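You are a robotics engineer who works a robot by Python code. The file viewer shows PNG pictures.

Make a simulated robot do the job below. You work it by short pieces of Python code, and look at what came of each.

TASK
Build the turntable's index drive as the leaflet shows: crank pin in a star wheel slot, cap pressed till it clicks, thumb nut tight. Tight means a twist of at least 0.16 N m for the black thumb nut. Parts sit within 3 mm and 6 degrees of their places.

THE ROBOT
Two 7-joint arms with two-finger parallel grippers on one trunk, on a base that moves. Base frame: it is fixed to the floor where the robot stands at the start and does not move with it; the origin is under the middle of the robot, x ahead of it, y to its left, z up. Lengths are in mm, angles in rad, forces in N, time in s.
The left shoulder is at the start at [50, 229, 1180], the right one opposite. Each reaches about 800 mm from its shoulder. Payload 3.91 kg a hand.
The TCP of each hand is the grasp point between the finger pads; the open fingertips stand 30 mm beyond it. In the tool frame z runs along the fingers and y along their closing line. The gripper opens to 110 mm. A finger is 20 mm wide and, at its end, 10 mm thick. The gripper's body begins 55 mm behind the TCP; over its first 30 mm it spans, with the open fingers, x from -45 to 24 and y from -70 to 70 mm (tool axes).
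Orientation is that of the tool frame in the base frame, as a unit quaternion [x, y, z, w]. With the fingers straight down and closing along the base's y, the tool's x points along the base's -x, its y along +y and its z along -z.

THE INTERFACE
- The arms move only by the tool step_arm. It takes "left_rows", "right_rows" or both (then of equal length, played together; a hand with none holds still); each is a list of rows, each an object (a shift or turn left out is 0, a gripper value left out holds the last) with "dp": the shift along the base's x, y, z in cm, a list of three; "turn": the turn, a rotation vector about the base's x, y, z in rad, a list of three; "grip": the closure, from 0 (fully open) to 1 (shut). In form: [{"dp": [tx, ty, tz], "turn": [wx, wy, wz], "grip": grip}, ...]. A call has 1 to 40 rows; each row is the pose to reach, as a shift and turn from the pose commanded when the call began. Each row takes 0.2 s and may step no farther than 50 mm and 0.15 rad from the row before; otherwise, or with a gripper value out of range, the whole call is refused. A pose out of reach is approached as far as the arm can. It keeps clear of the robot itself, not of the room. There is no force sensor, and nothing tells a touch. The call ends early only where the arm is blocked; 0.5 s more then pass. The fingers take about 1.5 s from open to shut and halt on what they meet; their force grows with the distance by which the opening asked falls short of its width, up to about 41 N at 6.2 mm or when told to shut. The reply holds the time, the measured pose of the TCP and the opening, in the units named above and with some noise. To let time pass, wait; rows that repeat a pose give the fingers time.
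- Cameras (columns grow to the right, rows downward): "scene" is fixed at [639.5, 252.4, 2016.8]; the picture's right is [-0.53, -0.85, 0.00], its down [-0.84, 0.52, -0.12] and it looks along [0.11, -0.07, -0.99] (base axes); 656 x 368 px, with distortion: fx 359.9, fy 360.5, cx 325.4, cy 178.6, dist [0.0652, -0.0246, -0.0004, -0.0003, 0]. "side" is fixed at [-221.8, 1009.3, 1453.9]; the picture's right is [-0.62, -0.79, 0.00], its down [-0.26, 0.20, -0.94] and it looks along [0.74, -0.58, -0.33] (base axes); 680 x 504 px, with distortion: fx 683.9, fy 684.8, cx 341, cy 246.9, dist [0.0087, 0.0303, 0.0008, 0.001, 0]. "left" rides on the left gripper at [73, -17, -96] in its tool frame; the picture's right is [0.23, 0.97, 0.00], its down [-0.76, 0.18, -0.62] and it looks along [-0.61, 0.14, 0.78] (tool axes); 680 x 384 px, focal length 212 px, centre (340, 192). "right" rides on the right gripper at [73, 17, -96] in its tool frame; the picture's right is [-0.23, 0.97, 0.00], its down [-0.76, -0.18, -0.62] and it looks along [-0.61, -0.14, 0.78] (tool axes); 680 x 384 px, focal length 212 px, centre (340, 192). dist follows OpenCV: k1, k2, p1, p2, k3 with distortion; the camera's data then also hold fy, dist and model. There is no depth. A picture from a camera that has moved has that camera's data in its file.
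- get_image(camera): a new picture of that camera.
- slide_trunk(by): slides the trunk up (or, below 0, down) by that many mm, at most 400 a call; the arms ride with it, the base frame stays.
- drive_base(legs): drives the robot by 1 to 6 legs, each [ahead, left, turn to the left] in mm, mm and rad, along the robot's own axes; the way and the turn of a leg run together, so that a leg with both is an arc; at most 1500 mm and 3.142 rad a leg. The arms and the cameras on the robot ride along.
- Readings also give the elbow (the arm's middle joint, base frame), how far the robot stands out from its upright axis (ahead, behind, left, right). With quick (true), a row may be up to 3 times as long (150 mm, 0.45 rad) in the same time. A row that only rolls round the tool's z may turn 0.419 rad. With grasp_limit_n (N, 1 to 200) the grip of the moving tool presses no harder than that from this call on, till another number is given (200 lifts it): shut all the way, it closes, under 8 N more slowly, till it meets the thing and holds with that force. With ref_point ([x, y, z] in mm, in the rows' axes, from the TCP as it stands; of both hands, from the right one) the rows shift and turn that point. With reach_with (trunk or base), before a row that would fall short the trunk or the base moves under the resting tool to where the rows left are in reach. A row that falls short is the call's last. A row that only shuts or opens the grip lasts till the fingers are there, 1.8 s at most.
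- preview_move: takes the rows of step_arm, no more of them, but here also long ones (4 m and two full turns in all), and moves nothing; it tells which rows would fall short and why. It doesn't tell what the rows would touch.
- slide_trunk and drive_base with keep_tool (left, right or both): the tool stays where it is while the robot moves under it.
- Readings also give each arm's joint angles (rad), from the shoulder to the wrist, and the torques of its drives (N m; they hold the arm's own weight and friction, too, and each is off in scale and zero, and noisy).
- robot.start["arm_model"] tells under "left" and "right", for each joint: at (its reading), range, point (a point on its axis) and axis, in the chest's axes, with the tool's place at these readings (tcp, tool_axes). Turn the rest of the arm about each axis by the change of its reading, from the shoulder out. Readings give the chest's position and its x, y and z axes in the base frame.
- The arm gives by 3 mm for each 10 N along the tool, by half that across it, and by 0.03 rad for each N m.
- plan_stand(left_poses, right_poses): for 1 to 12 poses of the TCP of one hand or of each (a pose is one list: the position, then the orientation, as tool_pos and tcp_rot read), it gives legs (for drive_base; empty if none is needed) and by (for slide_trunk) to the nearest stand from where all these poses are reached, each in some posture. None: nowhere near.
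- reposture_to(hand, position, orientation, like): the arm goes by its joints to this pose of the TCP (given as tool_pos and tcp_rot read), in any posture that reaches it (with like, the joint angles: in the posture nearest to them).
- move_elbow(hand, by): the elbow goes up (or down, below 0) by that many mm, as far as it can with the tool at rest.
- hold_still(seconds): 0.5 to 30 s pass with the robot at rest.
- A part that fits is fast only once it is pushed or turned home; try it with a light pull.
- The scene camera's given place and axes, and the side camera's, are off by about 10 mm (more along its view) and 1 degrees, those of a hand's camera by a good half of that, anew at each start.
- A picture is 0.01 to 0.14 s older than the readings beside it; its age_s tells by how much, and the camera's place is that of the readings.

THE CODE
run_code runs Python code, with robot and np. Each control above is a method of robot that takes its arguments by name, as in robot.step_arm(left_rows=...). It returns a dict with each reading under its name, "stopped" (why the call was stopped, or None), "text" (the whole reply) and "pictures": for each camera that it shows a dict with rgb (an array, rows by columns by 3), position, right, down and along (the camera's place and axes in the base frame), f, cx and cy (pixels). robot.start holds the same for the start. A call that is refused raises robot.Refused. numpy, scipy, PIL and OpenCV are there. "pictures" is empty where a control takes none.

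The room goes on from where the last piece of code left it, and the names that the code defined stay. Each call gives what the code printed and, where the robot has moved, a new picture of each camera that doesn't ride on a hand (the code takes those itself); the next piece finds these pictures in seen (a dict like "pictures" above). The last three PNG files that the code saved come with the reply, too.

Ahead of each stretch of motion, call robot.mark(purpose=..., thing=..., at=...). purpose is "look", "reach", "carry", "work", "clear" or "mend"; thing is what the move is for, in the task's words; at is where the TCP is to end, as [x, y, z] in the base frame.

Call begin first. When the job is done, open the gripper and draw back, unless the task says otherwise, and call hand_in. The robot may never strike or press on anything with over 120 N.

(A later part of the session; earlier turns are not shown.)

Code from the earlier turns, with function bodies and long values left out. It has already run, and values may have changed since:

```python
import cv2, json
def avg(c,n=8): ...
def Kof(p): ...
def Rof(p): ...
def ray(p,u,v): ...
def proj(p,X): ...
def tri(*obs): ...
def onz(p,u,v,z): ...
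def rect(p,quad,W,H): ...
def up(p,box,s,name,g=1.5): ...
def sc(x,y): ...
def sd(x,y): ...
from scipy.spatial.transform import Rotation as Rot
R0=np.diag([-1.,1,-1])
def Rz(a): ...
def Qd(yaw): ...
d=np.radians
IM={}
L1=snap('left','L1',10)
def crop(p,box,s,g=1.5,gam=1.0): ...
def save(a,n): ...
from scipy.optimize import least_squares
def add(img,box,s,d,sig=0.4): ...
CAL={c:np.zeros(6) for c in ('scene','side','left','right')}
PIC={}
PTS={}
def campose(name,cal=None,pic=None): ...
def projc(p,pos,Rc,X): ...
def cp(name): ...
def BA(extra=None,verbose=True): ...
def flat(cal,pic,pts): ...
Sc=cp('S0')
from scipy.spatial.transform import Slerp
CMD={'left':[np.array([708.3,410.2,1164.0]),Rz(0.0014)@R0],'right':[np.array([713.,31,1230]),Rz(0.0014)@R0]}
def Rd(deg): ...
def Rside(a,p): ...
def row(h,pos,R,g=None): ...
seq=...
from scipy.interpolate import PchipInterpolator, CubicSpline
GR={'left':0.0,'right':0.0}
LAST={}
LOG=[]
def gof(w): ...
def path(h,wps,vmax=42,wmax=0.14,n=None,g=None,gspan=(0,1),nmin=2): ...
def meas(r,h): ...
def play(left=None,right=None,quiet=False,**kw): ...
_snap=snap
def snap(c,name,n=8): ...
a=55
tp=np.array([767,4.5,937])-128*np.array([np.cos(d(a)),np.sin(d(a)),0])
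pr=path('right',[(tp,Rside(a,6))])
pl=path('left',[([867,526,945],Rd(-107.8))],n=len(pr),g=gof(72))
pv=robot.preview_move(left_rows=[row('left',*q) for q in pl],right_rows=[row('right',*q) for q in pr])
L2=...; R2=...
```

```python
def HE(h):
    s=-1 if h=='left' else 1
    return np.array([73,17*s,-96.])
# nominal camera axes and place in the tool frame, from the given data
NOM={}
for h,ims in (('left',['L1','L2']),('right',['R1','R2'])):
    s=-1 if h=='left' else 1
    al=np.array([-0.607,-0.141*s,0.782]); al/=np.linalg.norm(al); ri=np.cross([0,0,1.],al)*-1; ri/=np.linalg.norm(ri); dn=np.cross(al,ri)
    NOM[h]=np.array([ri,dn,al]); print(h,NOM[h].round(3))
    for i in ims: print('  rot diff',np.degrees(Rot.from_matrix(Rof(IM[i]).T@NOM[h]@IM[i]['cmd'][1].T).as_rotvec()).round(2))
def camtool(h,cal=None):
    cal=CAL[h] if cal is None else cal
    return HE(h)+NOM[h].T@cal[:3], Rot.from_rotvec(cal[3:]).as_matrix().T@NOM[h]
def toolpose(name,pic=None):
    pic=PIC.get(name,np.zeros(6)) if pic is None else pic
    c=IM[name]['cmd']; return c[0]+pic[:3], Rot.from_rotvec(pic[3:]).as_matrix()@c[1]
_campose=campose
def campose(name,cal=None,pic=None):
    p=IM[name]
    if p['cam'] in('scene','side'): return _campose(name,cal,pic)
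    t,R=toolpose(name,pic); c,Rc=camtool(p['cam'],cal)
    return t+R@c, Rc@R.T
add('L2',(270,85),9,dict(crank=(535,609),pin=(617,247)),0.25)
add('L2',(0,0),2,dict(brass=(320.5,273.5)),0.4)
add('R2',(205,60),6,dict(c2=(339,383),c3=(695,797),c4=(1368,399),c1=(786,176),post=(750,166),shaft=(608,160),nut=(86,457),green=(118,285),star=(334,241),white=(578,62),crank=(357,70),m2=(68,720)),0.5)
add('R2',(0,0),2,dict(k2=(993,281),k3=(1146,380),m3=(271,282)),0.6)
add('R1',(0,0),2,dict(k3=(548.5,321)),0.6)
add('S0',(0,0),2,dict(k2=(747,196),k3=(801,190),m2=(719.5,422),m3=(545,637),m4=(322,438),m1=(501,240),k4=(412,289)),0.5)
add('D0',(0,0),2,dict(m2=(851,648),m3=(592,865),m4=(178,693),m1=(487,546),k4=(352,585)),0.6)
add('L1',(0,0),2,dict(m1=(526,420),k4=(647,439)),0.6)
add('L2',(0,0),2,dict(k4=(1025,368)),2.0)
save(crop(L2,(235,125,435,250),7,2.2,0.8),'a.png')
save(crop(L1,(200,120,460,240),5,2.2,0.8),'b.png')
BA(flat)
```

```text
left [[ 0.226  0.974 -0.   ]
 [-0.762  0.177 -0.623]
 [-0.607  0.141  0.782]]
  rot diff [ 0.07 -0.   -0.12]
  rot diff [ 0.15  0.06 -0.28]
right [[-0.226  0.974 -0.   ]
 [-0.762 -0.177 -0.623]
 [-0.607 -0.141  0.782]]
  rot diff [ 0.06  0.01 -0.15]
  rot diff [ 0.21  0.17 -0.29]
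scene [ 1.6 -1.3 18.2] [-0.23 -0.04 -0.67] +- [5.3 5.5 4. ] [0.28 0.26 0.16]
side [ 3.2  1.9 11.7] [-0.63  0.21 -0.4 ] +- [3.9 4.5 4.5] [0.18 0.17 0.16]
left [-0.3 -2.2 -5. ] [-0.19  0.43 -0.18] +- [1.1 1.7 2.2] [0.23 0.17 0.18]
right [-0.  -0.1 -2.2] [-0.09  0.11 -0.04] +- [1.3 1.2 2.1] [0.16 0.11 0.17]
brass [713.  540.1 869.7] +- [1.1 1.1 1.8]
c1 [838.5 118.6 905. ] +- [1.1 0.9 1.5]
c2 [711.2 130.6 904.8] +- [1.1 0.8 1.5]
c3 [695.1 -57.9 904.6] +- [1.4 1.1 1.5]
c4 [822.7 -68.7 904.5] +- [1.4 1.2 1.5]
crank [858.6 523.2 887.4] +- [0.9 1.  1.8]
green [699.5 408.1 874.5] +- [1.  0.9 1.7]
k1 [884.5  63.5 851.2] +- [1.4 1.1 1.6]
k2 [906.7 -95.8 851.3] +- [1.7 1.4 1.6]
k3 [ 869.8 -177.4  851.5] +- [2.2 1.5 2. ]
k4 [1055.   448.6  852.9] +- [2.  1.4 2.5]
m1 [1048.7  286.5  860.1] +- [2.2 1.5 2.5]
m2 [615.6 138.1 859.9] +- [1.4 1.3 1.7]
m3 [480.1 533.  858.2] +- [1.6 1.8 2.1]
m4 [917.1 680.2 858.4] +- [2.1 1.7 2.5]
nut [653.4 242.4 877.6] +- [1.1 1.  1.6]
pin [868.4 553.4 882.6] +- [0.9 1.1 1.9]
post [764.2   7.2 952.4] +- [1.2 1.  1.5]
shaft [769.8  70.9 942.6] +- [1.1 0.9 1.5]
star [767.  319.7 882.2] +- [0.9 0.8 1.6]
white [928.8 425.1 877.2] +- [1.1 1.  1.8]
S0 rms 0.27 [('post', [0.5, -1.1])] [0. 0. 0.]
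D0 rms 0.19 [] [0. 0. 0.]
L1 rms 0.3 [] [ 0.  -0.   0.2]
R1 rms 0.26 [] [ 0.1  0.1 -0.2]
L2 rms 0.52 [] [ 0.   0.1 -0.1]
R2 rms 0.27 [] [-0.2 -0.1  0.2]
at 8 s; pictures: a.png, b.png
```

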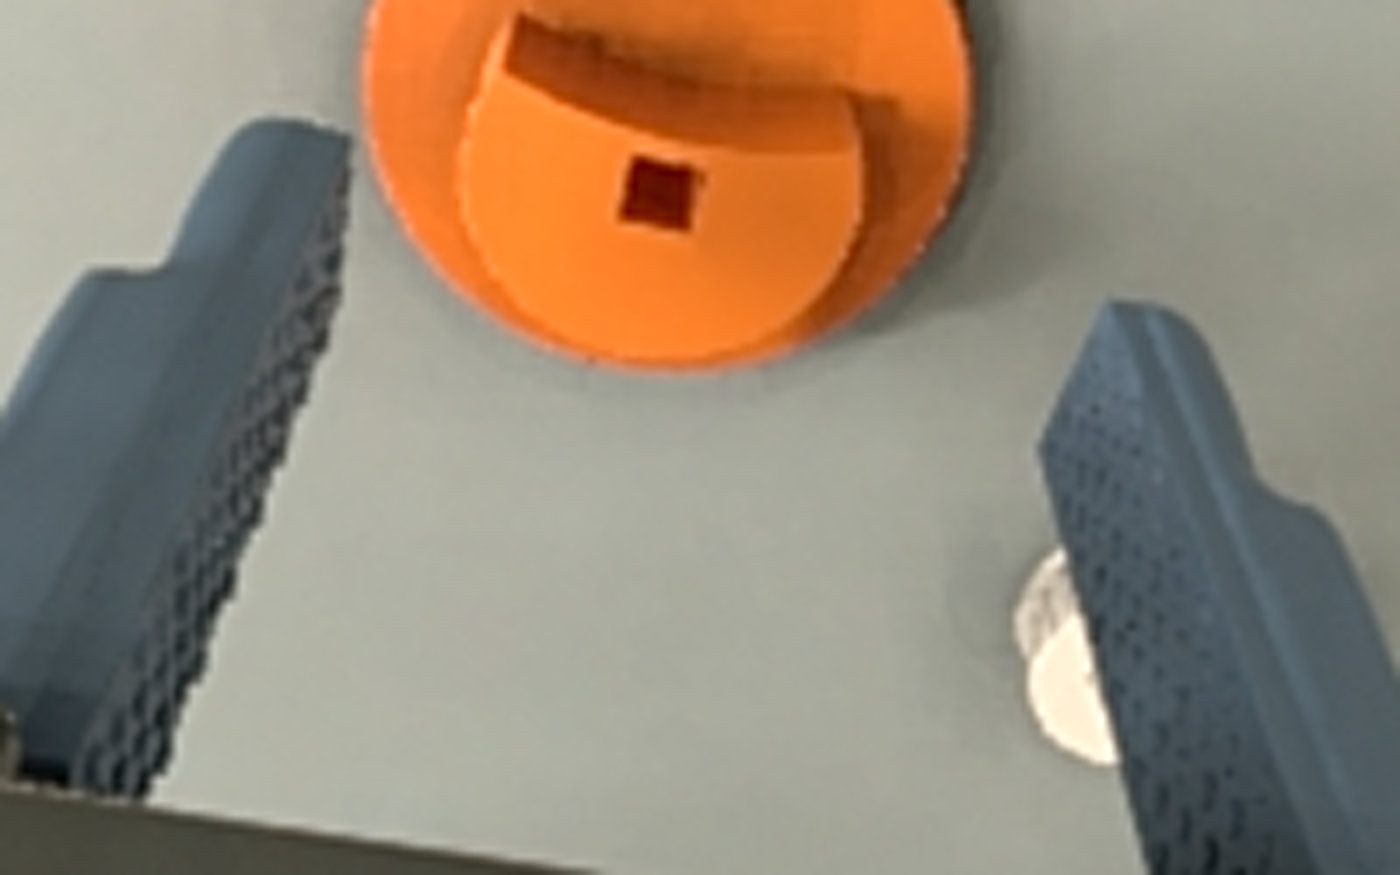

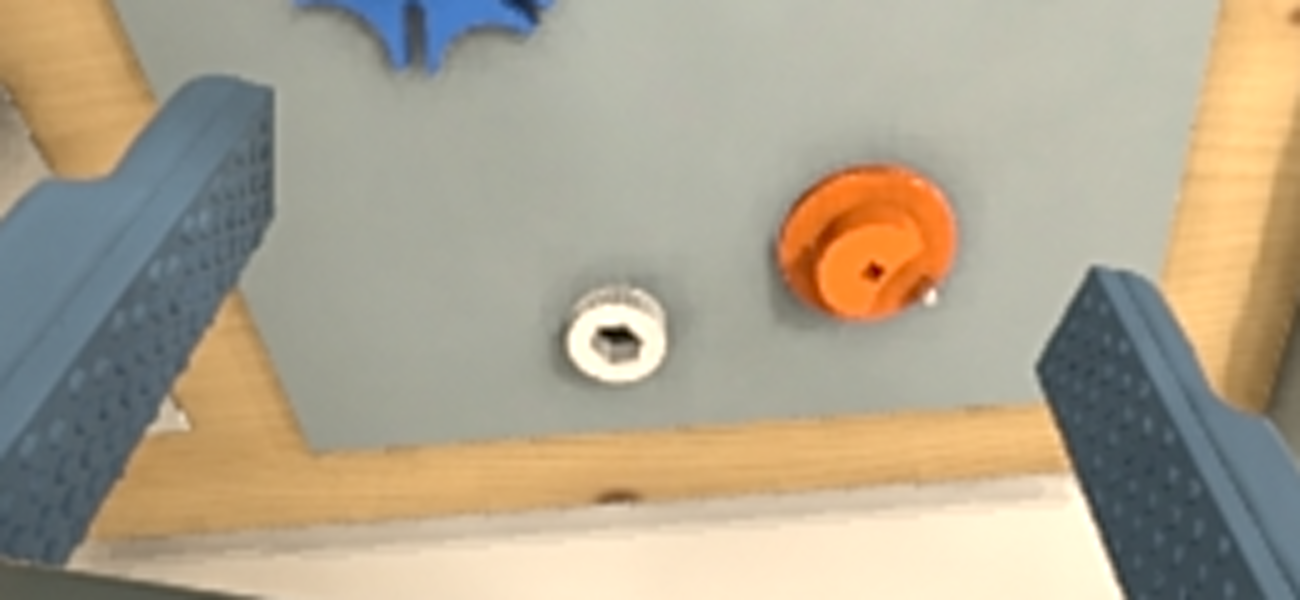

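```python
fix=Rz(-0.0030)
for h in CMD: CMD[h][1]=fix@CMD[h][1]
for n_ in ('L1','L2','R1','R2'): IM[n_]['cmd'][1]=fix@IM[n_]['cmd'][1]
FING=[]
def addf(h,box,s,op,lst):
    for (sx,sy),(x,y) in lst: FING.append((h,np.array([10*sx,op/2*sy,30.]),box[0]+(x+.5)/s-.5,box[1]+(y+.5)/s-.5))
addf('left',(235,125),7,71.9,[((1,1),(1112,301)),((-1,1),(1038,448)),((1,-1),(351,136))])
addf('left',(200,120),5,110,[((1,-1),(274,88)),((-1,-1),(275,215)),((1,1),(1092,267)),((-1,1),(1035,370))])
addf('right',(205,60),6,110,[((1,-1),(303,651)),((-1,-1),(373,775)),((1,1),(1308,440)),((-1,1),(1305,597))])
def fres(cal):
    r=[]
    for h,X,u,v in FING:
        c,Rc=camtool(h,cal[h]); r.append(projc(IM['L1'],c,Rc,X)[0]-[u,v])
    return np.array(r)
def ext(cal,pic,pts):
    z=np.array([pts[k][2] for k in('m1','m2','m3','m4')]); zk=np.array([pts[k][2] for k in('k1','k2','k3','k4')])
    return np.concatenate([flat(cal,pic,pts),(z-z.mean())/.7,(zk-zk.mean())/.7,fres(cal).ravel()/0.7])
print(fres(CAL).round(1))
BA(ext); print(fres(CAL).round(1))
for h in CMD: print(h,camtool(h)[0].round(1))
```

```text
[[-1.4 -3. ]
 [-0.9 -2. ]
 [ 4.3 -1.3]
 [ 4.6 -0.9]
 [ 4.4  0.1]
 [-1.1 -3.2]
 [-1.4 -2.5]
 [ 4.9 -1.6]
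 [ 5.2 -0.3]
 [-1.5 -0.2]
 [-1.2  0.8]]
scene [-0.2 -1.4 26.7] [-0.2  -0.03 -0.7 ] +- [5.1 5.4 2. ] [0.27 0.25 0.11]
side [ 1.3  4.2 20.6] [-0.66  0.21 -0.46] +- [3.4 3.5 2.5] [0.14 0.14 0.1 ]
left [ 0.7 -4.4  0.4] [-0.27  0.38 -0.43] +- [0.5 0.5 0.5] [0.18 0.14 0.12]
right [ 1.4 -1.1  3. ] [-0.09  0.12 -0.21] +- [0.4 0.5 0.6] [0.13 0.1  0.12]
brass [715.2 538.9 866.5] +- [0.8 0.7 0.9]
c1 [840.  119.7 902.2] +- [0.8 0.7 0.8]
c2 [713.4 131.7 902. ] +- [0.7 0.7 0.8]
c3 [697.4 -56.  901.9] +- [0.7 0.8 0.8]
c4 [824.2 -66.7 901.9] +- [0.9 0.8 0.8]
crank [859.6 522.5 884.3] +- [0.7 0.7 0.9]
green [701.6 407.8 871.7] +- [0.7 0.7 0.9]
k1 [885.6  65.  849.4] +- [1.1 0.9 1.1]
k2 [907.7 -93.6 849.4] +- [1.2 0.9 1. ]
k3 [ 871.2 -174.6  849.4] +- [1.4 0.9 1.1]
k4 [1055.2  448.2  849.5] +- [1.6 1.1 1.1]
m1 [1049.9  286.7  856.4] +- [1.7 1.2 1.1]
m2 [618.3 139.2 856.7] +- [0.9 1.2 0.9]
m3 [483.4 531.9 855.8] +- [1.2 1.3 1.1]
m4 [917.5 678.6 856.1] +- [1.8 1.3 1.1]
nut [655.9 243.  874.6] +- [0.7 0.8 0.9]
pin [869.4 552.4 879.7] +- [0.7 0.7 1. ]
post [766.1   8.8 949.4] +- [0.7 0.7 0.7]
shaft [771.6  72.3 939.6] +- [0.7 0.7 0.7]
star [768.8 319.9 879.2] +- [0.7 0.7 0.9]
white [929.7 424.9 874.3] +- [0.9 0.8 1. ]
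S0 rms 0.28 [('post', [0.6, -1.1])] [0. 0. 0.]
D0 rms 0.2 [] [0. 0. 0.]
L1 rms 0.33 [('c2', [-1.4, -0.1])] [ 0.3 -0.5  0.1]
R1 rms 0.28 [] [ 0.   0.7 -0.2]
L2 rms 0.46 [] [0.3 0.3 0.2]
R2 rms 0.3 [] [-0.7 -0.4 -0. ]
[[-0.6 -0.9]
 [-0.6  0.7]
 [ 1.  -0.4]
 [ 0.  -0.3]
 [ 0.1  1.5]
 [ 0.6 -0.8]
 [-0.3  0.4]
 [-0.1 -1.4]
 [ 0.9  0.6]
 [-0.4 -0.8]
 [-0.3  1.3]]
left [ 76.2 -17.  -92.9]
right [ 71.7  18.2 -93. ]
at 8 s; pictures: none, as the robot has not moved
```

```python
for f in FING: f[1][0]=np.sign(f[1][0])*9.25
BA(ext,False)
from scipy.ndimage import map_coordinates, gaussian_filter
def PJ(name,X): return projc(IM[name],*campose(name),np.array(X,float))
def circ(c,r,a0=0,a1=360,n=48):
    a=np.radians(np.linspace(a0,a1,n)); return np.stack([c[0]+r*np.cos(a),c[1]+r*np.sin(a),np.full(n,c[2])],1)
def overlay(name,box,s,curves,g=1.6,gam=0.8,pj=None):
    a=np.ascontiguousarray(crop(IM[name],box,s,g,gam)); cols=[(0,255,255),(255,255,0),(255,0,255),(0,255,0),(255,0,0),(255,255,255)]
    for i,X in enumerate(curves):
        uv=((pj(X) if pj else PJ(name,X))-box[:2]+.5)*s-.5
        if len(uv)==1: cv2.drawMarker(a,tuple(np.round(uv[0]).astype(int).tolist()),cols[i%6],cv2.MARKER_CROSS,12,1)
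        else: cv2.polylines(a,[np.round(uv*16).astype(np.int32)],False,cols[i%6],1,cv2.LINE_AA,4)
    return a
def bp(name,box,s,xy,z):
    return onz(cp(name),box[0]+(xy[0]+.5)/s-.5,box[1]+(xy[1]+.5)/s-.5,z)
zt=PTS['crank'][2]; B=(270,85)
sq=np.array([bp('L2',B,9,q,zt) for q in [(500,558),(591,575),(571,661),(479,643)]]); print(sq.mean(0),np.linalg.norm(sq-np.roll(sq,1,0),axis=1))
horn=np.array([bp('L2',B,9,q,zt) for q in [(331,453),(793,557)]]); print(horn,np.linalg.norm(horn-sq.mean(0),axis=1),np.degrees(np.arctan2(*(horn[1]-horn[0])[1::-1]))+90)
for z in (862,864,866,868): print(z,[ (bp('L2',B,9,q,z)-h_)[:2].round(1) for q,h_ in zip([(355,375),(772,474)],horn)])
c=PTS['crank']; v=PTS['pin']-c; print(c,np.degrees(np.arctan2(v[1],v[0])),np.hypot(*v[:2]))
save(overlay('L2',(270,85,410,200),9,[circ(c,24),circ([c[0],c[1],864.3],38.5),circ([c[0],c[1],856.3],38.5),circ(PTS['pin'],3)]),'a.png')
```

```text
[859.54556215 522.22699536 884.25145948] [8.74261677 8.15284494 8.86733514 8.51660498]
[[843.86553341 538.29049283 884.25145948]
 [882.71332358 525.68894974 884.25145948]] [22.44770038 23.42499302] 72.02784460592768
862 [array([-0.8, -1.9]), array([-0.7, -2.2])]
864 [array([-0.5, -1.2]), array([-0.7, -1.3])]
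866 [array([-0.1, -0.4]), array([-0.8, -0.4])]
868 [array([0.3, 0.4]), array([-0.9,  0.5])]
[859.57739924 522.26457944 884.25145948] 72.02950995536159 31.420813387017706
at 8 s; pictures: a.png
```

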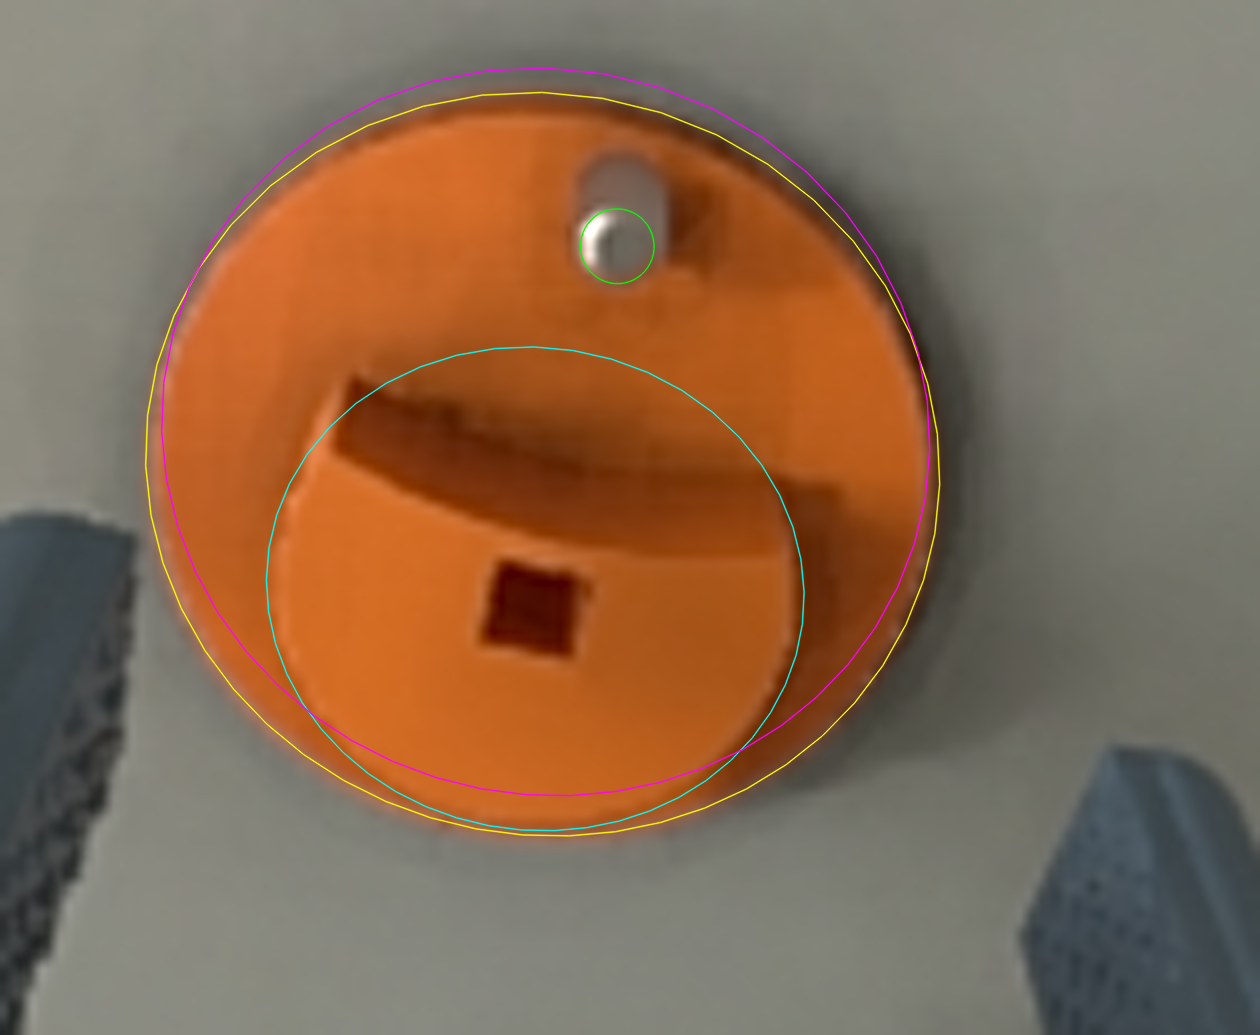

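```python
robot.mark(purpose='reach',thing='crank',at=[859.6,522.3,900])
Rg=Rd(-107.97)
p=path('left',[([859.8,522.4,922],Rg),([859.6,522.3,900],Rg)],vmax=14,g=gof(60))
p+=[(p[-1][0],Rg,None),(p[-1][0],Rg,1.0)]
r=play(p)
L3=snap('left','L3')
save(overlay('L3',(230,90,450,270),6,[circ(c,23),circ([c[0],c[1],867],37.5),circ(PTS['pin'],3),sq]),'a.png')
```

```text
left t 9.9 cmd [859.6 522.3 900. ] err [-0.4  0.7 -1.1] rot err deg [ 0.19  0.13 -0.01] open 45.6 
  q [-1.159, 2.241, 0.527, 1.318, 2.068, -0.988, -1.754] tq [8.07, 2.32, 4.71, -2.91, 0.04, -0.03, -0.05] elbow [604.8, 537.7, 1245.4] chest [364.4, 72.8, 1181.9]
at 10 s; pictures: scene, side, a.png
```

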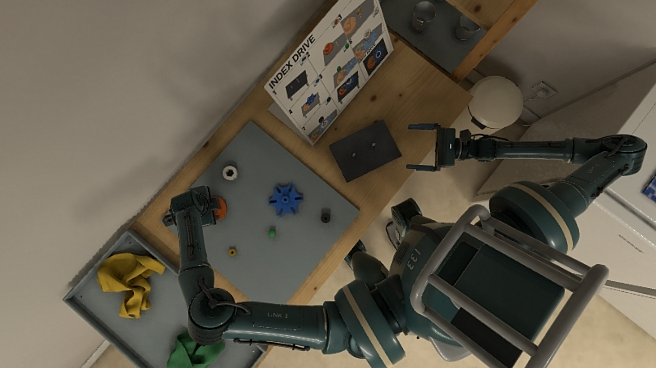

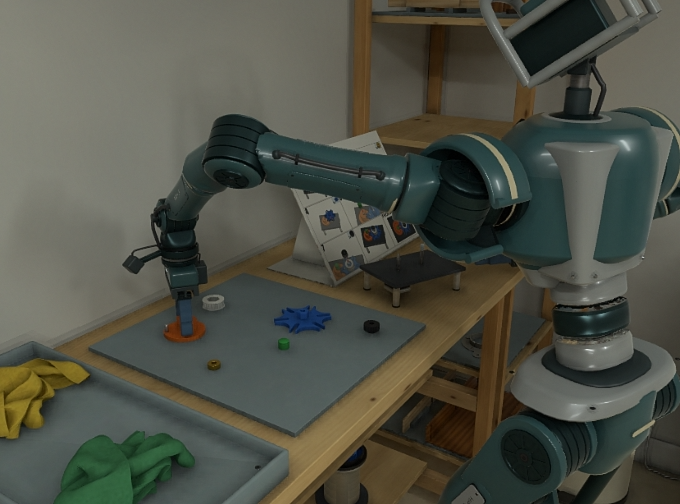

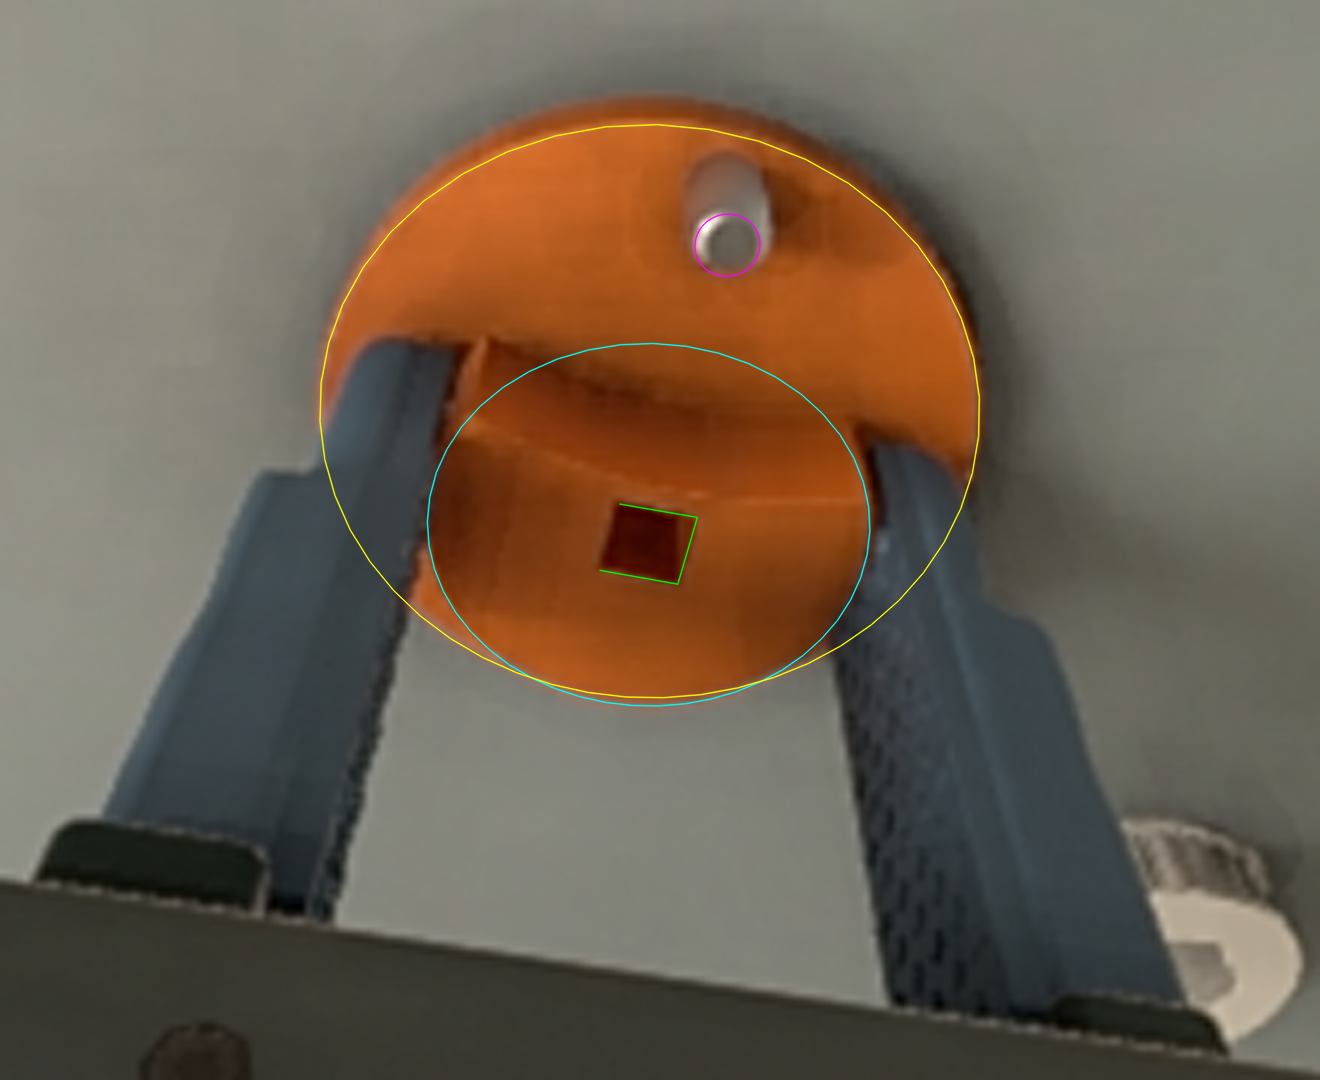

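```python
YP=85.1
ux=Rd(YP)[:,0]
t1=np.append(PTS['shaft'][:2],990)-58*ux
p=path('left',[([859,520,935],Rd(-105)),([812,400,1000],Rd(-30)),([786,230,1005],Rd(50)),(t1,Rd(YP))])
pv=robot.preview_move(left_rows=[row('left',*q) for q in p]); print(len(p),pv['text'])
if 'every row is in reach' in pv['text']:
    robot.mark(purpose='carry',thing='crank',at=t1.tolist())
    r=play(p)
    L4=snap('left','L4'); R4=snap('right','R4')
    save(crop(L4,(0,0,680,384),2,1.4,.8),'a.png'); save(crop(R4,(200,0,450,200),5,1.5,.8),'b.png')
    uv=PJ('L4',PTS['shaft'])[0].round().astype(int); print(uv)
    save(overlay('L4',(uv[0]-25,uv[1]-30,uv[0]+25,uv[1]+20),20,[[PTS['shaft']]],2.0,.7),'c.png')
```

```text
27 left hand would fall short: row 24, 25, 26, 27 (row 24: joint 1, 2 at its end (1 is at the shoulder); short by 26.0 mm and 5.952 rad; another posture of the arm reaches the last pose; with reach_with the robot looks for a place from which the rows are in reach)
at 10 s; pictures: scene, side
```

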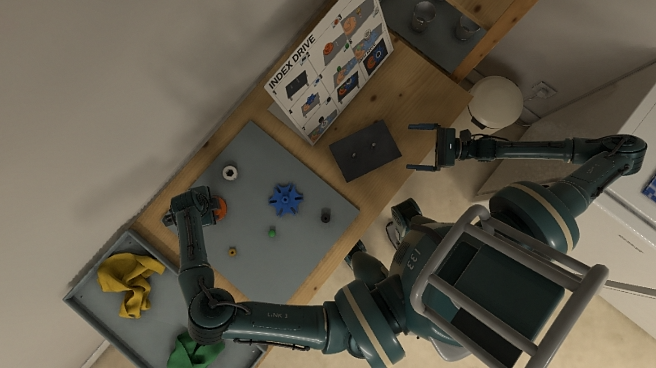

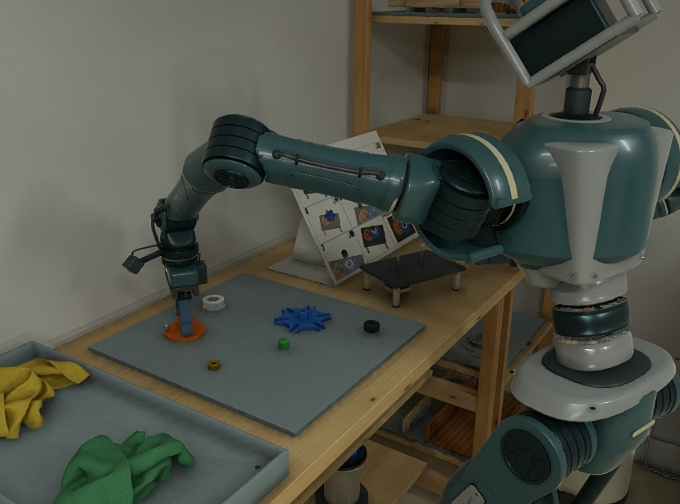

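```python
def rows(h,p):
    out=[];prev=np.zeros(3)
    for q in p:
        r=row(h,*q); v=np.array(r['turn']); n=np.linalg.norm(v)
        ax=v/n if n>1e-9 else prev/max(np.linalg.norm(prev),1e-9)
        v=min([v+2*np.pi*k*ax for k in(-1,0,1)],key=lambda w:np.linalg.norm(w-prev)); prev=v; r['turn']=v.tolist(); out.append(r)
    return out
def play(left=None,right=None,quiet=False,**kw):
    a={}; n=max(len(left or []),len(right or []))
    for h,p in (('left',left),('right',right)):
        if p: a[h+'_rows']=rows(h,list(p)+[p[-1]]*(n-len(p)))
    r=robot.step_arm(**a,**kw)
    for h,p in (('left',left),('right',right)):
        if p:
            CMD[h]=[np.array(p[-1][0],float),p[-1][1]]
            for q in p:
                if q[2] is not None: GR[h]=q[2]
            mp,mR=meas(r,h)
            if not quiet: print(h,'t',r['time'],'cmd',CMD[h][0].round(1),'err',(mp-CMD[h][0]).round(1),'rot err deg',np.degrees(Rot.from_matrix(mR@CMD[h][1].T).as_rotvec()).round(2),'open',r[h+'_opening'],'\n  q',r[h+'_joint angles'],'tq',r[h+'_joint torques'],'elbow',r[h+'_elbow'],'chest',r['chest position'])
    if r['stopped']: print('STOPPED',r['stopped'],r['text'])
    LAST.clear(); LAST.update(r); LOG.append(({k:v for k,v in r.items() if k not in('pictures','text')},{h:[CMD[h][0].copy(),CMD[h][1].copy()] for h in CMD}))
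    return r
def ok(p,h='left'):
    pv=robot.preview_move(**{h+'_rows':rows(h,p)}); print(len(p),pv['text']); return 'every row is in reach' in pv['text']
if ok(p):
    robot.mark(purpose='carry',thing='crank',at=t1.tolist())
    r=play(p)
    L4=snap('left','L4'); R4=snap('right','R4')
    save(crop(L4,(0,0,680,384),2,1.4,.8),'a.png'); save(crop(R4,(200,0,450,200),5,1.5,.8),'b.png')
    uv=PJ('L4',PTS['shaft'])[0].round().astype(int); print(uv)
    save(overlay('L4',(uv[0]-25,uv[1]-30,uv[0]+25,uv[1]+20),20,[[PTS['shaft']]],2.0,.7),'c.png')
```

```text
27 left hand would fall short: row 24, 25, 26, 27 (row 24: joint 1, 2 at its end (1 is at the shoulder); short by 27.0 mm and 0.14 rad; another posture of the arm reaches the last pose; with reach_with the robot looks for a place from which the rows are in reach)
at 10 s; pictures: scene, side
```

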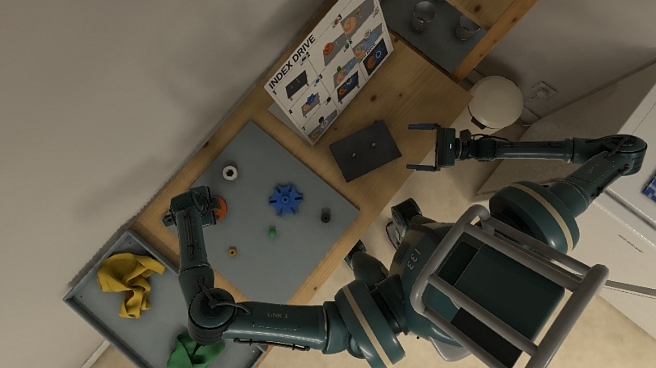

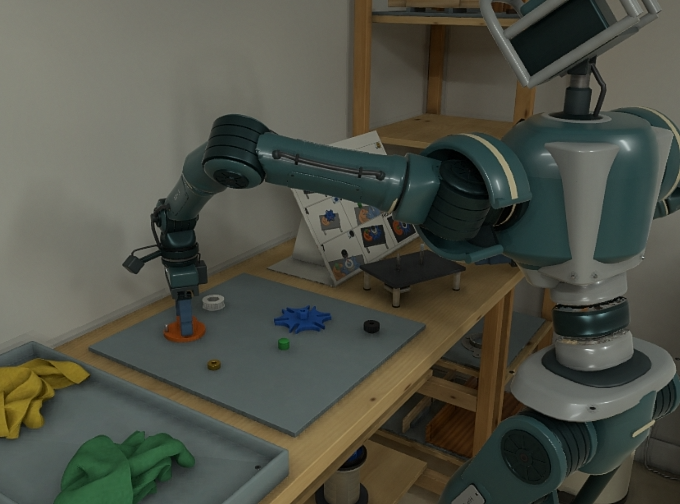

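```python
AM=robot.start['arm_model']
CH=np.array([363.2,72.6,1180.5]); RC=Rz(-0.0014)
def fk(h,q,full=False):
    m=AM[h]; R=np.eye(3); t=np.zeros(3); pts=[]
    for i in range(7):
        p=np.array(m['point'][i]); a=np.array(m['axis'][i]); a=a/np.linalg.norm(a)
        pts.append(RC@(R@p+t)+CH)
        Ri=Rot.from_rotvec(a*(q[i]-m['at'][i])).as_matrix()
        t=R@(p-Ri@p)+t; R=R@Ri
    pos=RC@(R@np.array(m['tcp'])+t)+CH; Rt=RC@R@np.array(m['tool_axes']).T
    return (pos,Rt,pts) if full else (pos,Rt)
q0=np.array(LAST['left_joint angles']); print(fk('left',q0)[0],CMD['left'][0])
def ik(h,pos,R,like,w=1.0):
    rg=np.array(AM[h]['range'])
    def f(q):
        p,Rt=fk(h,q); return np.concatenate([p-pos,300*Rot.from_matrix(Rt@R.T).as_rotvec(),w*(q-like)])
    s=least_squares(f,np.clip(like,rg[:,0]+.02,rg[:,1]-.02),bounds=(rg[:,0],rg[:,1])); return s.x,np.linalg.norm(s.fun[:6])
like=np.array([1.4,0.7,-1.9,1.4,2.0,-1.0,0.5])
rng=np.random.default_rng(0)
for nm,pos,yaw in [('shaft',[771.6,72.3,946],85),('post',[766,9,980],0),('white',[930,425,890],0),('mid',[760,330,1040],0)]:
    sol=[]
    for k in range(25):
        rg=np.array(AM['left']['range']); l=rng.uniform(rg[:,0],rg[:,1])*0.8
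        q,e=ik('left',np.array(pos,float),Rd(yaw),l,0.3)
        if e<1: sol.append((q,fk('left',q,True)[2][3]))
    print(nm)
    for q,e in sorted(sol,key=lambda s:(s[0][1]>1.57,s[0][5]>0,s[1][2]))[::2]: print('  ',q.round(2),e.round(0))
```

```text
[859.70778108 522.81409833 897.26644184] [859.6 522.3 900. ]
shaft
   [ 0.99  0.16 -1.05  1.72  1.01 -2.01  2.77] [ 677.  333. 1019.]
   [ 0.99  0.16 -1.05  1.72  1.01 -2.01  2.77] [ 677.  333. 1019.]
   [ 0.99  0.16 -1.05  1.72  1.01 -2.01  2.77] [ 677.  333. 1019.]
   [ 2.28 -0.2  -2.55  1.72  2.59 -0.66  2.47] [ 654.  230. 1363.]
   [ 1.45  0.28 -1.57  1.72 -1.69  1.56 -0.21] [ 715.  367. 1143.]
post
   [ 1.11 -0.02 -1.1   1.58  1.07 -2.01  1.38] [ 695.  276. 1052.]
   [ 1.11 -0.02 -1.1   1.58  1.07 -2.01  1.38] [ 695.  276. 1052.]
   [ 1.11 -0.02 -1.1   1.58  1.07 -2.01  1.38] [ 695.  276. 1052.]
   [ 1.33  0.06 -1.34  1.58  1.33 -1.78  1.47] [ 716.  300. 1111.]
   [ 1.54  0.08 -1.56  1.58  1.54 -1.57  1.5 ] [ 724.  307. 1170.]
   [ 1.7   0.07 -1.74  1.58  1.7  -1.41  1.49] [ 722.  303. 1216.]
   [ 1.76  0.05 -1.82  1.58 -1.37  1.34 -1.66] [ 719.  299. 1236.]
white
   [ 0.83  0.15  0.2   1.1  -0.05 -1.94 -0.26] [653. 351. 989.]
   [ 0.82  0.24  0.05  1.1   0.13 -1.94 -0.16] [647. 376. 990.]
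   [ 0.89 -0.02  0.49  1.1  -0.41 -1.9  -0.45] [ 666.  306. 1000.]
   [ 0.84  0.43 -0.27  1.1   0.51 -1.88  0.03] [ 639.  425. 1005.]
   [ 0.99 -0.15  0.78  1.1  -0.73 -1.81 -0.61] [ 680.  268. 1024.]
   [ 1.5   0.76 -1.81  1.1   1.66 -1.3   0.34] [ 650.  501. 1160.]
   [ 1.19 -0.28  1.21  1.1   2.01  1.62  2.4 ] [ 698.  235. 1074.]
   [ 1.44 -0.31  1.69  1.1   1.61  1.37  2.34] [ 712.  227. 1140.]
   [ 1.8   0.62 -2.44  1.1  -1.01  1.04 -2.9 ] [ 670.  471. 1223.]
mid
   [ 1.1   0.95 -0.82  2.05  1.48 -2.01  0.98] [ 591.  545. 1105.]
   [ 1.36  1.05 -1.15  2.05  1.59 -1.83  0.98] [ 583.  560. 1153.]
   [ 1.68  1.08 -1.54  2.05 -1.46  1.67 -2.17] [ 576.  566. 1200.]
   [ 2.5   0.82 -2.57  2.05 -1.11  1.14 -2.32] [ 559.  520. 1346.]
   [-0.52  2.5   0.37  2.05  2.2  -0.97  0.7 ] [ 556.  482. 1389.]
at 10 s; pictures: none, as the robot has not moved
```

```python
res=[]
for st,sy in [([850,520,990],-100),([800,520,1010],-90),([760,520,1020],-80)]:
    qs,e=ik('left',np.array(st,float),Rd(sy),q0,0.3)
    for en,ey in [([760,330,1040],0),([740,420,1030],-10),([720,470,1030],-30),([780,230,1030],50),([760,400,1030],20)]:
        for l in ([1.6,1.0,-1.5,1.8,1.6,-1.6,0.8],[2.0,1.0,-2.0,1.8,1.8,-1.4,0.8],[1.2,1.0,-1.0,1.8,1.6,-1.8,0.8]):
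            qe,e2=ik('left',np.array(en,float),Rd(ey),np.array(l),0.3)
            T_=[fk('left',qs+(qe-qs)*t) for t in np.linspace(0,1,21)]
            ps=np.array([t[0] for t in T_]); tilt=max(np.degrees(np.arccos(-t[1][2,2])) for t in T_)
            u=(ps[-1]-ps[0]);u/=np.linalg.norm(u); dev=np.linalg.norm(np.cross(ps-ps[0],u),axis=1).max()
            print(st,en,qe.round(2),'tilt %.0f dev %.0f len %.0f'%(tilt,dev,np.linalg.norm(np.diff(ps,axis=0),axis=1).sum()),'z',ps[:,2].min().round(),ps[:,2].max().round(),'ymax',ps[:,1].max().round(),'xmin',ps[:,0].min().round())
```

```text
code20:9: RuntimeWarning: invalid value encountered in arccos
  ps=np.array([t[0] for t in T_]); tilt=max(np.degrees(np.arccos(-t[1][2,2])) for t in T_)
[850, 520, 990] [760, 330, 1040] [ 1.64  1.08 -1.49  2.05  1.67 -1.69  0.98] tilt nan dev 142 len 464 z 969.0 1040.0 ymax 602.0 xmin 719.0
[850, 520, 990] [760, 330, 1040] [ 2.07  1.04 -2.    2.05  1.79 -1.47  0.94] tilt nan dev 144 len 497 z 958.0 1040.0 ymax 611.0 xmin 723.0
[850, 520, 990] [760, 330, 1040] [ 1.25  1.02 -1.02  2.05  1.55 -1.9   0.98] tilt nan dev 141 len 444 z 971.0 1040.0 ymax 592.0 xmin 715.0
[850, 520, 990] [740, 420, 1030] [ 1.62  1.35 -1.49  2.06  1.64 -1.68  0.54] tilt nan dev 154 len 393 z 990.0 1033.0 ymax 611.0 xmin 704.0
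[850, 520, 990] [740, 420, 1030] [ 2.08  1.33 -2.01  2.06  1.7  -1.57  0.53] tilt nan dev 168 len 439 z 975.0 1036.0 ymax 625.0 xmin 700.0
[850, 520, 990] [740, 420, 1030] [ 1.17  1.31 -0.98  2.06  1.57 -1.79  0.54] tilt nan dev 136 len 351 z 990.0 1030.0 ymax 594.0 xmin 710.0
[850, 520, 990] [720, 470, 1030] [ 1.62  1.5  -1.48  2.05  1.63 -1.69  0.03] tilt nan dev 141 len 364 z 990.0 1044.0 ymax 619.0 xmin 692.0
[850, 520, 990] [720, 470, 1030] [ 2.08  1.49 -1.96  2.05  1.65 -1.65  0.03] tilt nan dev 160 len 416 z 990.0 1049.0 ymax 635.0 xmin 681.0
[850, 520, 990] [720, 470, 1030] [ 1.16  1.49 -1.    2.05  1.61 -1.72  0.03] tilt nan dev 118 len 311 z 990.0 1038.0 ymax 599.0 xmin 702.0
[850, 520, 990] [780, 230, 1030] [ 1.65  0.76 -1.53  1.95  1.66 -1.63  2.07] tilt nan dev 134 len 578 z 931.0 1030.0 ymax 605.0 xmin 728.0
[850, 520, 990] [780, 230, 1030] [ 2.06  0.7  -2.03  1.95  1.87 -1.32  2.  ] tilt nan dev 124 len 600 z 927.0 1030.0 ymax 609.0 xmin 740.0
[850, 520, 990] [780, 230, 1030] [ 1.28  0.69 -1.09  1.95  1.47 -1.92  2.06] tilt nan dev 146 len 581 z 926.0 1030.0 ymax 601.0 xmin 716.0
[850, 520, 990] [760, 400, 1030] [ 1.62  1.26 -1.5   2.    1.64 -1.67  1.1 ] tilt nan dev 157 len 419 z 979.0 1030.0 ymax 613.0 xmin 711.0
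[850, 520, 990] [760, 400, 1030] [ 2.08  1.23 -2.03  2.    1.73 -1.52  1.09] tilt nan dev 166 len 462 z 964.0 1030.0 ymax 625.0 xmin 709.0
[850, 520, 990] [760, 400, 1030] [ 1.19  1.21 -0.99  2.    1.54 -1.83  1.11] tilt nan dev 145 len 383 z 986.0 1030.0 ymax 599.0 xmin 714.0
[800, 520, 1010] [760, 330, 1040] [ 1.64  1.08 -1.49  2.05  1.67 -1.69  0.98] tilt nan dev 84 len 349 z 976.0 1040.0 ymax 561.0 xmin 720.0
[800, 520, 1010] [760, 330, 1040] [ 2.07  1.04 -2.    2.05  1.79 -1.47  0.94] tilt nan dev 82 len 373 z 967.0 1040.0 ymax 565.0 xmin 724.0
[800, 520, 1010] [760, 330, 1040] [ 1.25  1.02 -1.02  2.05  1.55 -1.9   0.98] tilt nan dev 86 len 338 z 979.0 1040.0 ymax 556.0 xmin 717.0
[800, 520, 1010] [740, 420, 1030] [ 1.62  1.35 -1.49  2.06  1.64 -1.68  0.54] tilt nan dev 97 len 276 z 993.0 1030.0 ymax 571.0 xmin 708.0
[800, 520, 1010] [740, 420, 1030] [ 2.08  1.33 -2.01  2.06  1.7  -1.57  0.53] tilt nan dev 104 len 308 z 981.0 1030.0 ymax 579.0 xmin 705.0
[800, 520, 1010] [740, 420, 1030] [ 1.17  1.31 -0.98  2.06  1.57 -1.79  0.54] tilt nan dev 88 len 248 z 1000.0 1030.0 ymax 560.0 xmin 711.0
[800, 520, 1010] [720, 470, 1030] [ 1.62  1.5  -1.48  2.05  1.63 -1.69  0.03] tilt nan dev 98 len 244 z 1008.0 1033.0 ymax 580.0 xmin 697.0
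[800, 520, 1010] [720, 470, 1030] [ 2.08  1.49 -1.96  2.05  1.65 -1.65  0.03] tilt nan dev 111 len 280 z 997.0 1034.0 ymax 591.0 xmin 690.0
[800, 520, 1010] [720, 470, 1030] [ 1.16  1.49 -1.    2.05  1.61 -1.72  0.03] tilt nan dev 81 len 208 z 1010.0 1030.0 ymax 566.0 xmin 704.0
[800, 520, 1010] [780, 230, 1030] [ 1.65  0.76 -1.53  1.95  1.66 -1.63  2.07] tilt nan dev 88 len 456 z 945.0 1030.0 ymax 561.0 xmin 730.0
[800, 520, 1010] [780, 230, 1030] [ 2.06  0.7  -2.03  1.95  1.87 -1.32  2.  ] tilt nan dev 82 len 472 z 943.0 1030.0 ymax 561.0 xmin 739.0
[800, 520, 1010] [780, 230, 1030] [ 1.28  0.69 -1.09  1.95  1.47 -1.92  2.06] tilt nan dev 100 len 464 z 940.0 1030.0 ymax 560.0 xmin 720.0
[800, 520, 1010] [760, 400, 1030] [ 1.62  1.26 -1.5   2.    1.64 -1.67  1.1 ] tilt nan dev 92 len 300 z 984.0 1030.0 ymax 572.0 xmin 715.0
[800, 520, 1010] [760, 400, 1030] [ 2.08  1.23 -2.03  2.    1.73 -1.52  1.09] tilt nan dev 95 len 331 z 971.0 1030.0 ymax 578.0 xmin 714.0
[800, 520, 1010] [760, 400, 1030] [ 1.19  1.21 -0.99  2.    1.54 -1.83  1.11] tilt nan dev 88 len 277 z 990.0 1030.0 ymax 563.0 xmin 716.0
[760, 520, 1020] [760, 330, 1040] [ 1.64  1.08 -1.49  2.05  1.67 -1.69  0.98] tilt nan dev 71 len 319 z 976.0 1040.0 ymax 546.0 xmin 700.0
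[760, 520, 1020] [760, 330, 1040] [ 2.07  1.04 -2.    2.05  1.79 -1.47  0.94] tilt nan dev 74 len 348 z 967.0 1040.0 ymax 552.0 xmin 701.0
[760, 520, 1020] [760, 330, 1040] [ 1.25  1.02 -1.02  2.05  1.55 -1.9   0.98] tilt nan dev 70 len 300 z 980.0 1040.0 ymax 538.0 xmin 700.0
[760, 520, 1020] [740, 420, 1030] [ 1.62  1.35 -1.49  2.06  1.64 -1.68  0.54] tilt nan dev 77 len 251 z 990.0 1030.0 ymax 558.0 xmin 687.0
[760, 520, 1020] [740, 420, 1030] [ 2.08  1.33 -2.01  2.06  1.7  -1.57  0.53] tilt nan dev 86 len 291 z 977.0 1030.0 ymax 566.0 xmin 682.0
[760, 520, 1020] [740, 420, 1030] [ 1.17  1.31 -0.98  2.06  1.57 -1.79  0.54] tilt nan dev 67 len 214 z 999.0 1030.0 ymax 545.0 xmin 695.0
[760, 520, 1020] [720, 470, 1030] [ 1.62  1.5  -1.48  2.05  1.63 -1.69  0.03] tilt nan dev 88 len 219 z 1002.0 1032.0 ymax 567.0 xmin 678.0
[760, 520, 1020] [720, 470, 1030] [ 2.08  1.49 -1.96  2.05  1.65 -1.65  0.03] tilt nan dev 102 len 264 z 990.0 1034.0 ymax 578.0 xmin 669.0
[760, 520, 1020] [720, 470, 1030] [ 1.16  1.49 -1.    2.05  1.61 -1.72  0.03] tilt nan dev 70 len 174 z 1012.0 1030.0 ymax 553.0 xmin 689.0
[760, 520, 1020] [780, 230, 1030] [ 1.65  0.76 -1.53  1.95  1.66 -1.63  2.07] tilt nan dev 81 len 417 z 950.0 1030.0 ymax 545.0 xmin 711.0
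[760, 520, 1020] [780, 230, 1030] [ 2.06  0.7  -2.03  1.95  1.87 -1.32  2.  ] tilt nan dev 79 len 434 z 948.0 1030.0 ymax 546.0 xmin 716.0
[760, 520, 1020] [780, 230, 1030] [ 1.28  0.69 -1.09  1.95  1.47 -1.92  2.06] tilt nan dev 88 len 416 z 946.0 1030.0 ymax 540.0 xmin 706.0
[760, 520, 1020] [760, 400, 1030] [ 1.62  1.26 -1.5   2.    1.64 -1.67  1.1 ] tilt nan dev 71 len 274 z 982.0 1030.0 ymax 557.0 xmin 694.0
[760, 520, 1020] [760, 400, 1030] [ 2.08  1.23 -2.03  2.    1.73 -1.52  1.09] tilt nan dev 79 len 314 z 968.0 1030.0 ymax 565.0 xmin 691.0
[760, 520, 1020] [760, 400, 1030] [ 1.19  1.21 -0.99  2.    1.54 -1.83  1.11] tilt nan dev 64 len 241 z 990.0 1030.0 ymax 547.0 xmin 700.0
at 10 s; pictures: none, as the robot has not moved
```

```python
robot.mark(purpose='carry',thing='crank',at=t1.tolist())
r=play(path('left',[([857,521,935],Rd(-106)),([795,510,1020],Rd(-80))]))
r=robot.reposture_to(hand='left',position=[760,330,1050],orientation=Qd(0.0),like=[1.7,1.08,-1.56,2.05,1.69,-1.66,0.98]); print(r['text'])
CMD['left']=[np.array([760.,330,1050]),Rd(0)]; LAST.update(r)
L3b=snap('left','L3b')
p=path('left',[(t1,Rd(YP))])
if not r['stopped'] and ok(p):
    r=play(p)
    L4=snap('left','L4'); R4=snap('right','R4')
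    save(crop(L4,(0,0,680,384),2,1.4,.8),'a.png'); save(crop(R4,(200,0,450,200),5,1.5,.8),'b.png')
    uv=PJ('L4',PTS['shaft'])[0].round().astype(int); print(uv)
    save(overlay('L4',(uv[0]-25,uv[1]-30,uv[0]+25,uv[1]+20),20,[[PTS['shaft']]],2.0,.7),'c.png')
```

```text
left t 11.7 cmd [ 795.  510. 1020.] err [ 1.2 -0.8 -1.9] rot err deg [ 0.18 -0.15  0.14] open 0.0 
  q [-0.574, 2.098, 0.3, 1.682, 1.991, -1.211, -1.127] tq [5.11, 6.41, 5.57, -2.89, 0.07, -0.13, -0.12] elbow [516.7, 563.4, 1307.5] chest [363.7, 72.0, 1180.4]
time: 16.6
left_tool_pos: [759.8, 331.4, 1048.9]
left_tcp_rot: [0.0, 1.0, -0.002, 0.0]
left_opening: 0.0
left_joint angles: [1.684, 1.08, -1.496, 2.04, 1.698, -1.698, 0.97]
left_joint torques: [5.94, -1.57, 5.53, -0.98, -0.02, -0.02, -0.04]
left_elbow: [576.3, 565.7, 1199.8]
right_tool_pos: [692.9, -101.3, 937.9]
right_tcp_rot: [0.66, 0.342, 0.593, -0.308]
right_opening: 110.1
right_joint angles: [-0.218, 1.354, -0.616, 2.26, 0.682, 0.34, -3.028]
right_joint torques: [3.55, 7.16, 3.03, 4.01, -0.04, 0.92, 0.04]
right_elbow: [412.3, -456.2, 1096.7]
trunk travel left (down, up): [-400.0, 103.0]
robot x, y, heading: [359.8, 70.0, -0.001]
stands out: [444.0, 295.0, 556.0, 598.0]
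chest position: [363.2, 73.3, 1177.0]
chest axes: [[1.0, -0.0014, 0.0], [0.0014, 1.0, -0.0001], [0.0, 0.0001, 1.0]]
14 every row is in reach
left t 19.6 cmd [776.7 130.2 990. ] err [ 0.2 -0.8  0.1] rot err deg [ 0.25  0.23 -0.04] open 0.0 
  q [1.592, 0.457, -1.585, 1.834, 1.59, -1.564, 2.862] tq [8.01, -0.48, 6.29, -1.37, -0.02, 0.03, -0.02] elbow [702.5, 421.9, 1182.2] chest [364.5, 72.8, 1177.1]
[361  68]
at 20 s; pictures: scene, side, a.png, b.png, c.png
```

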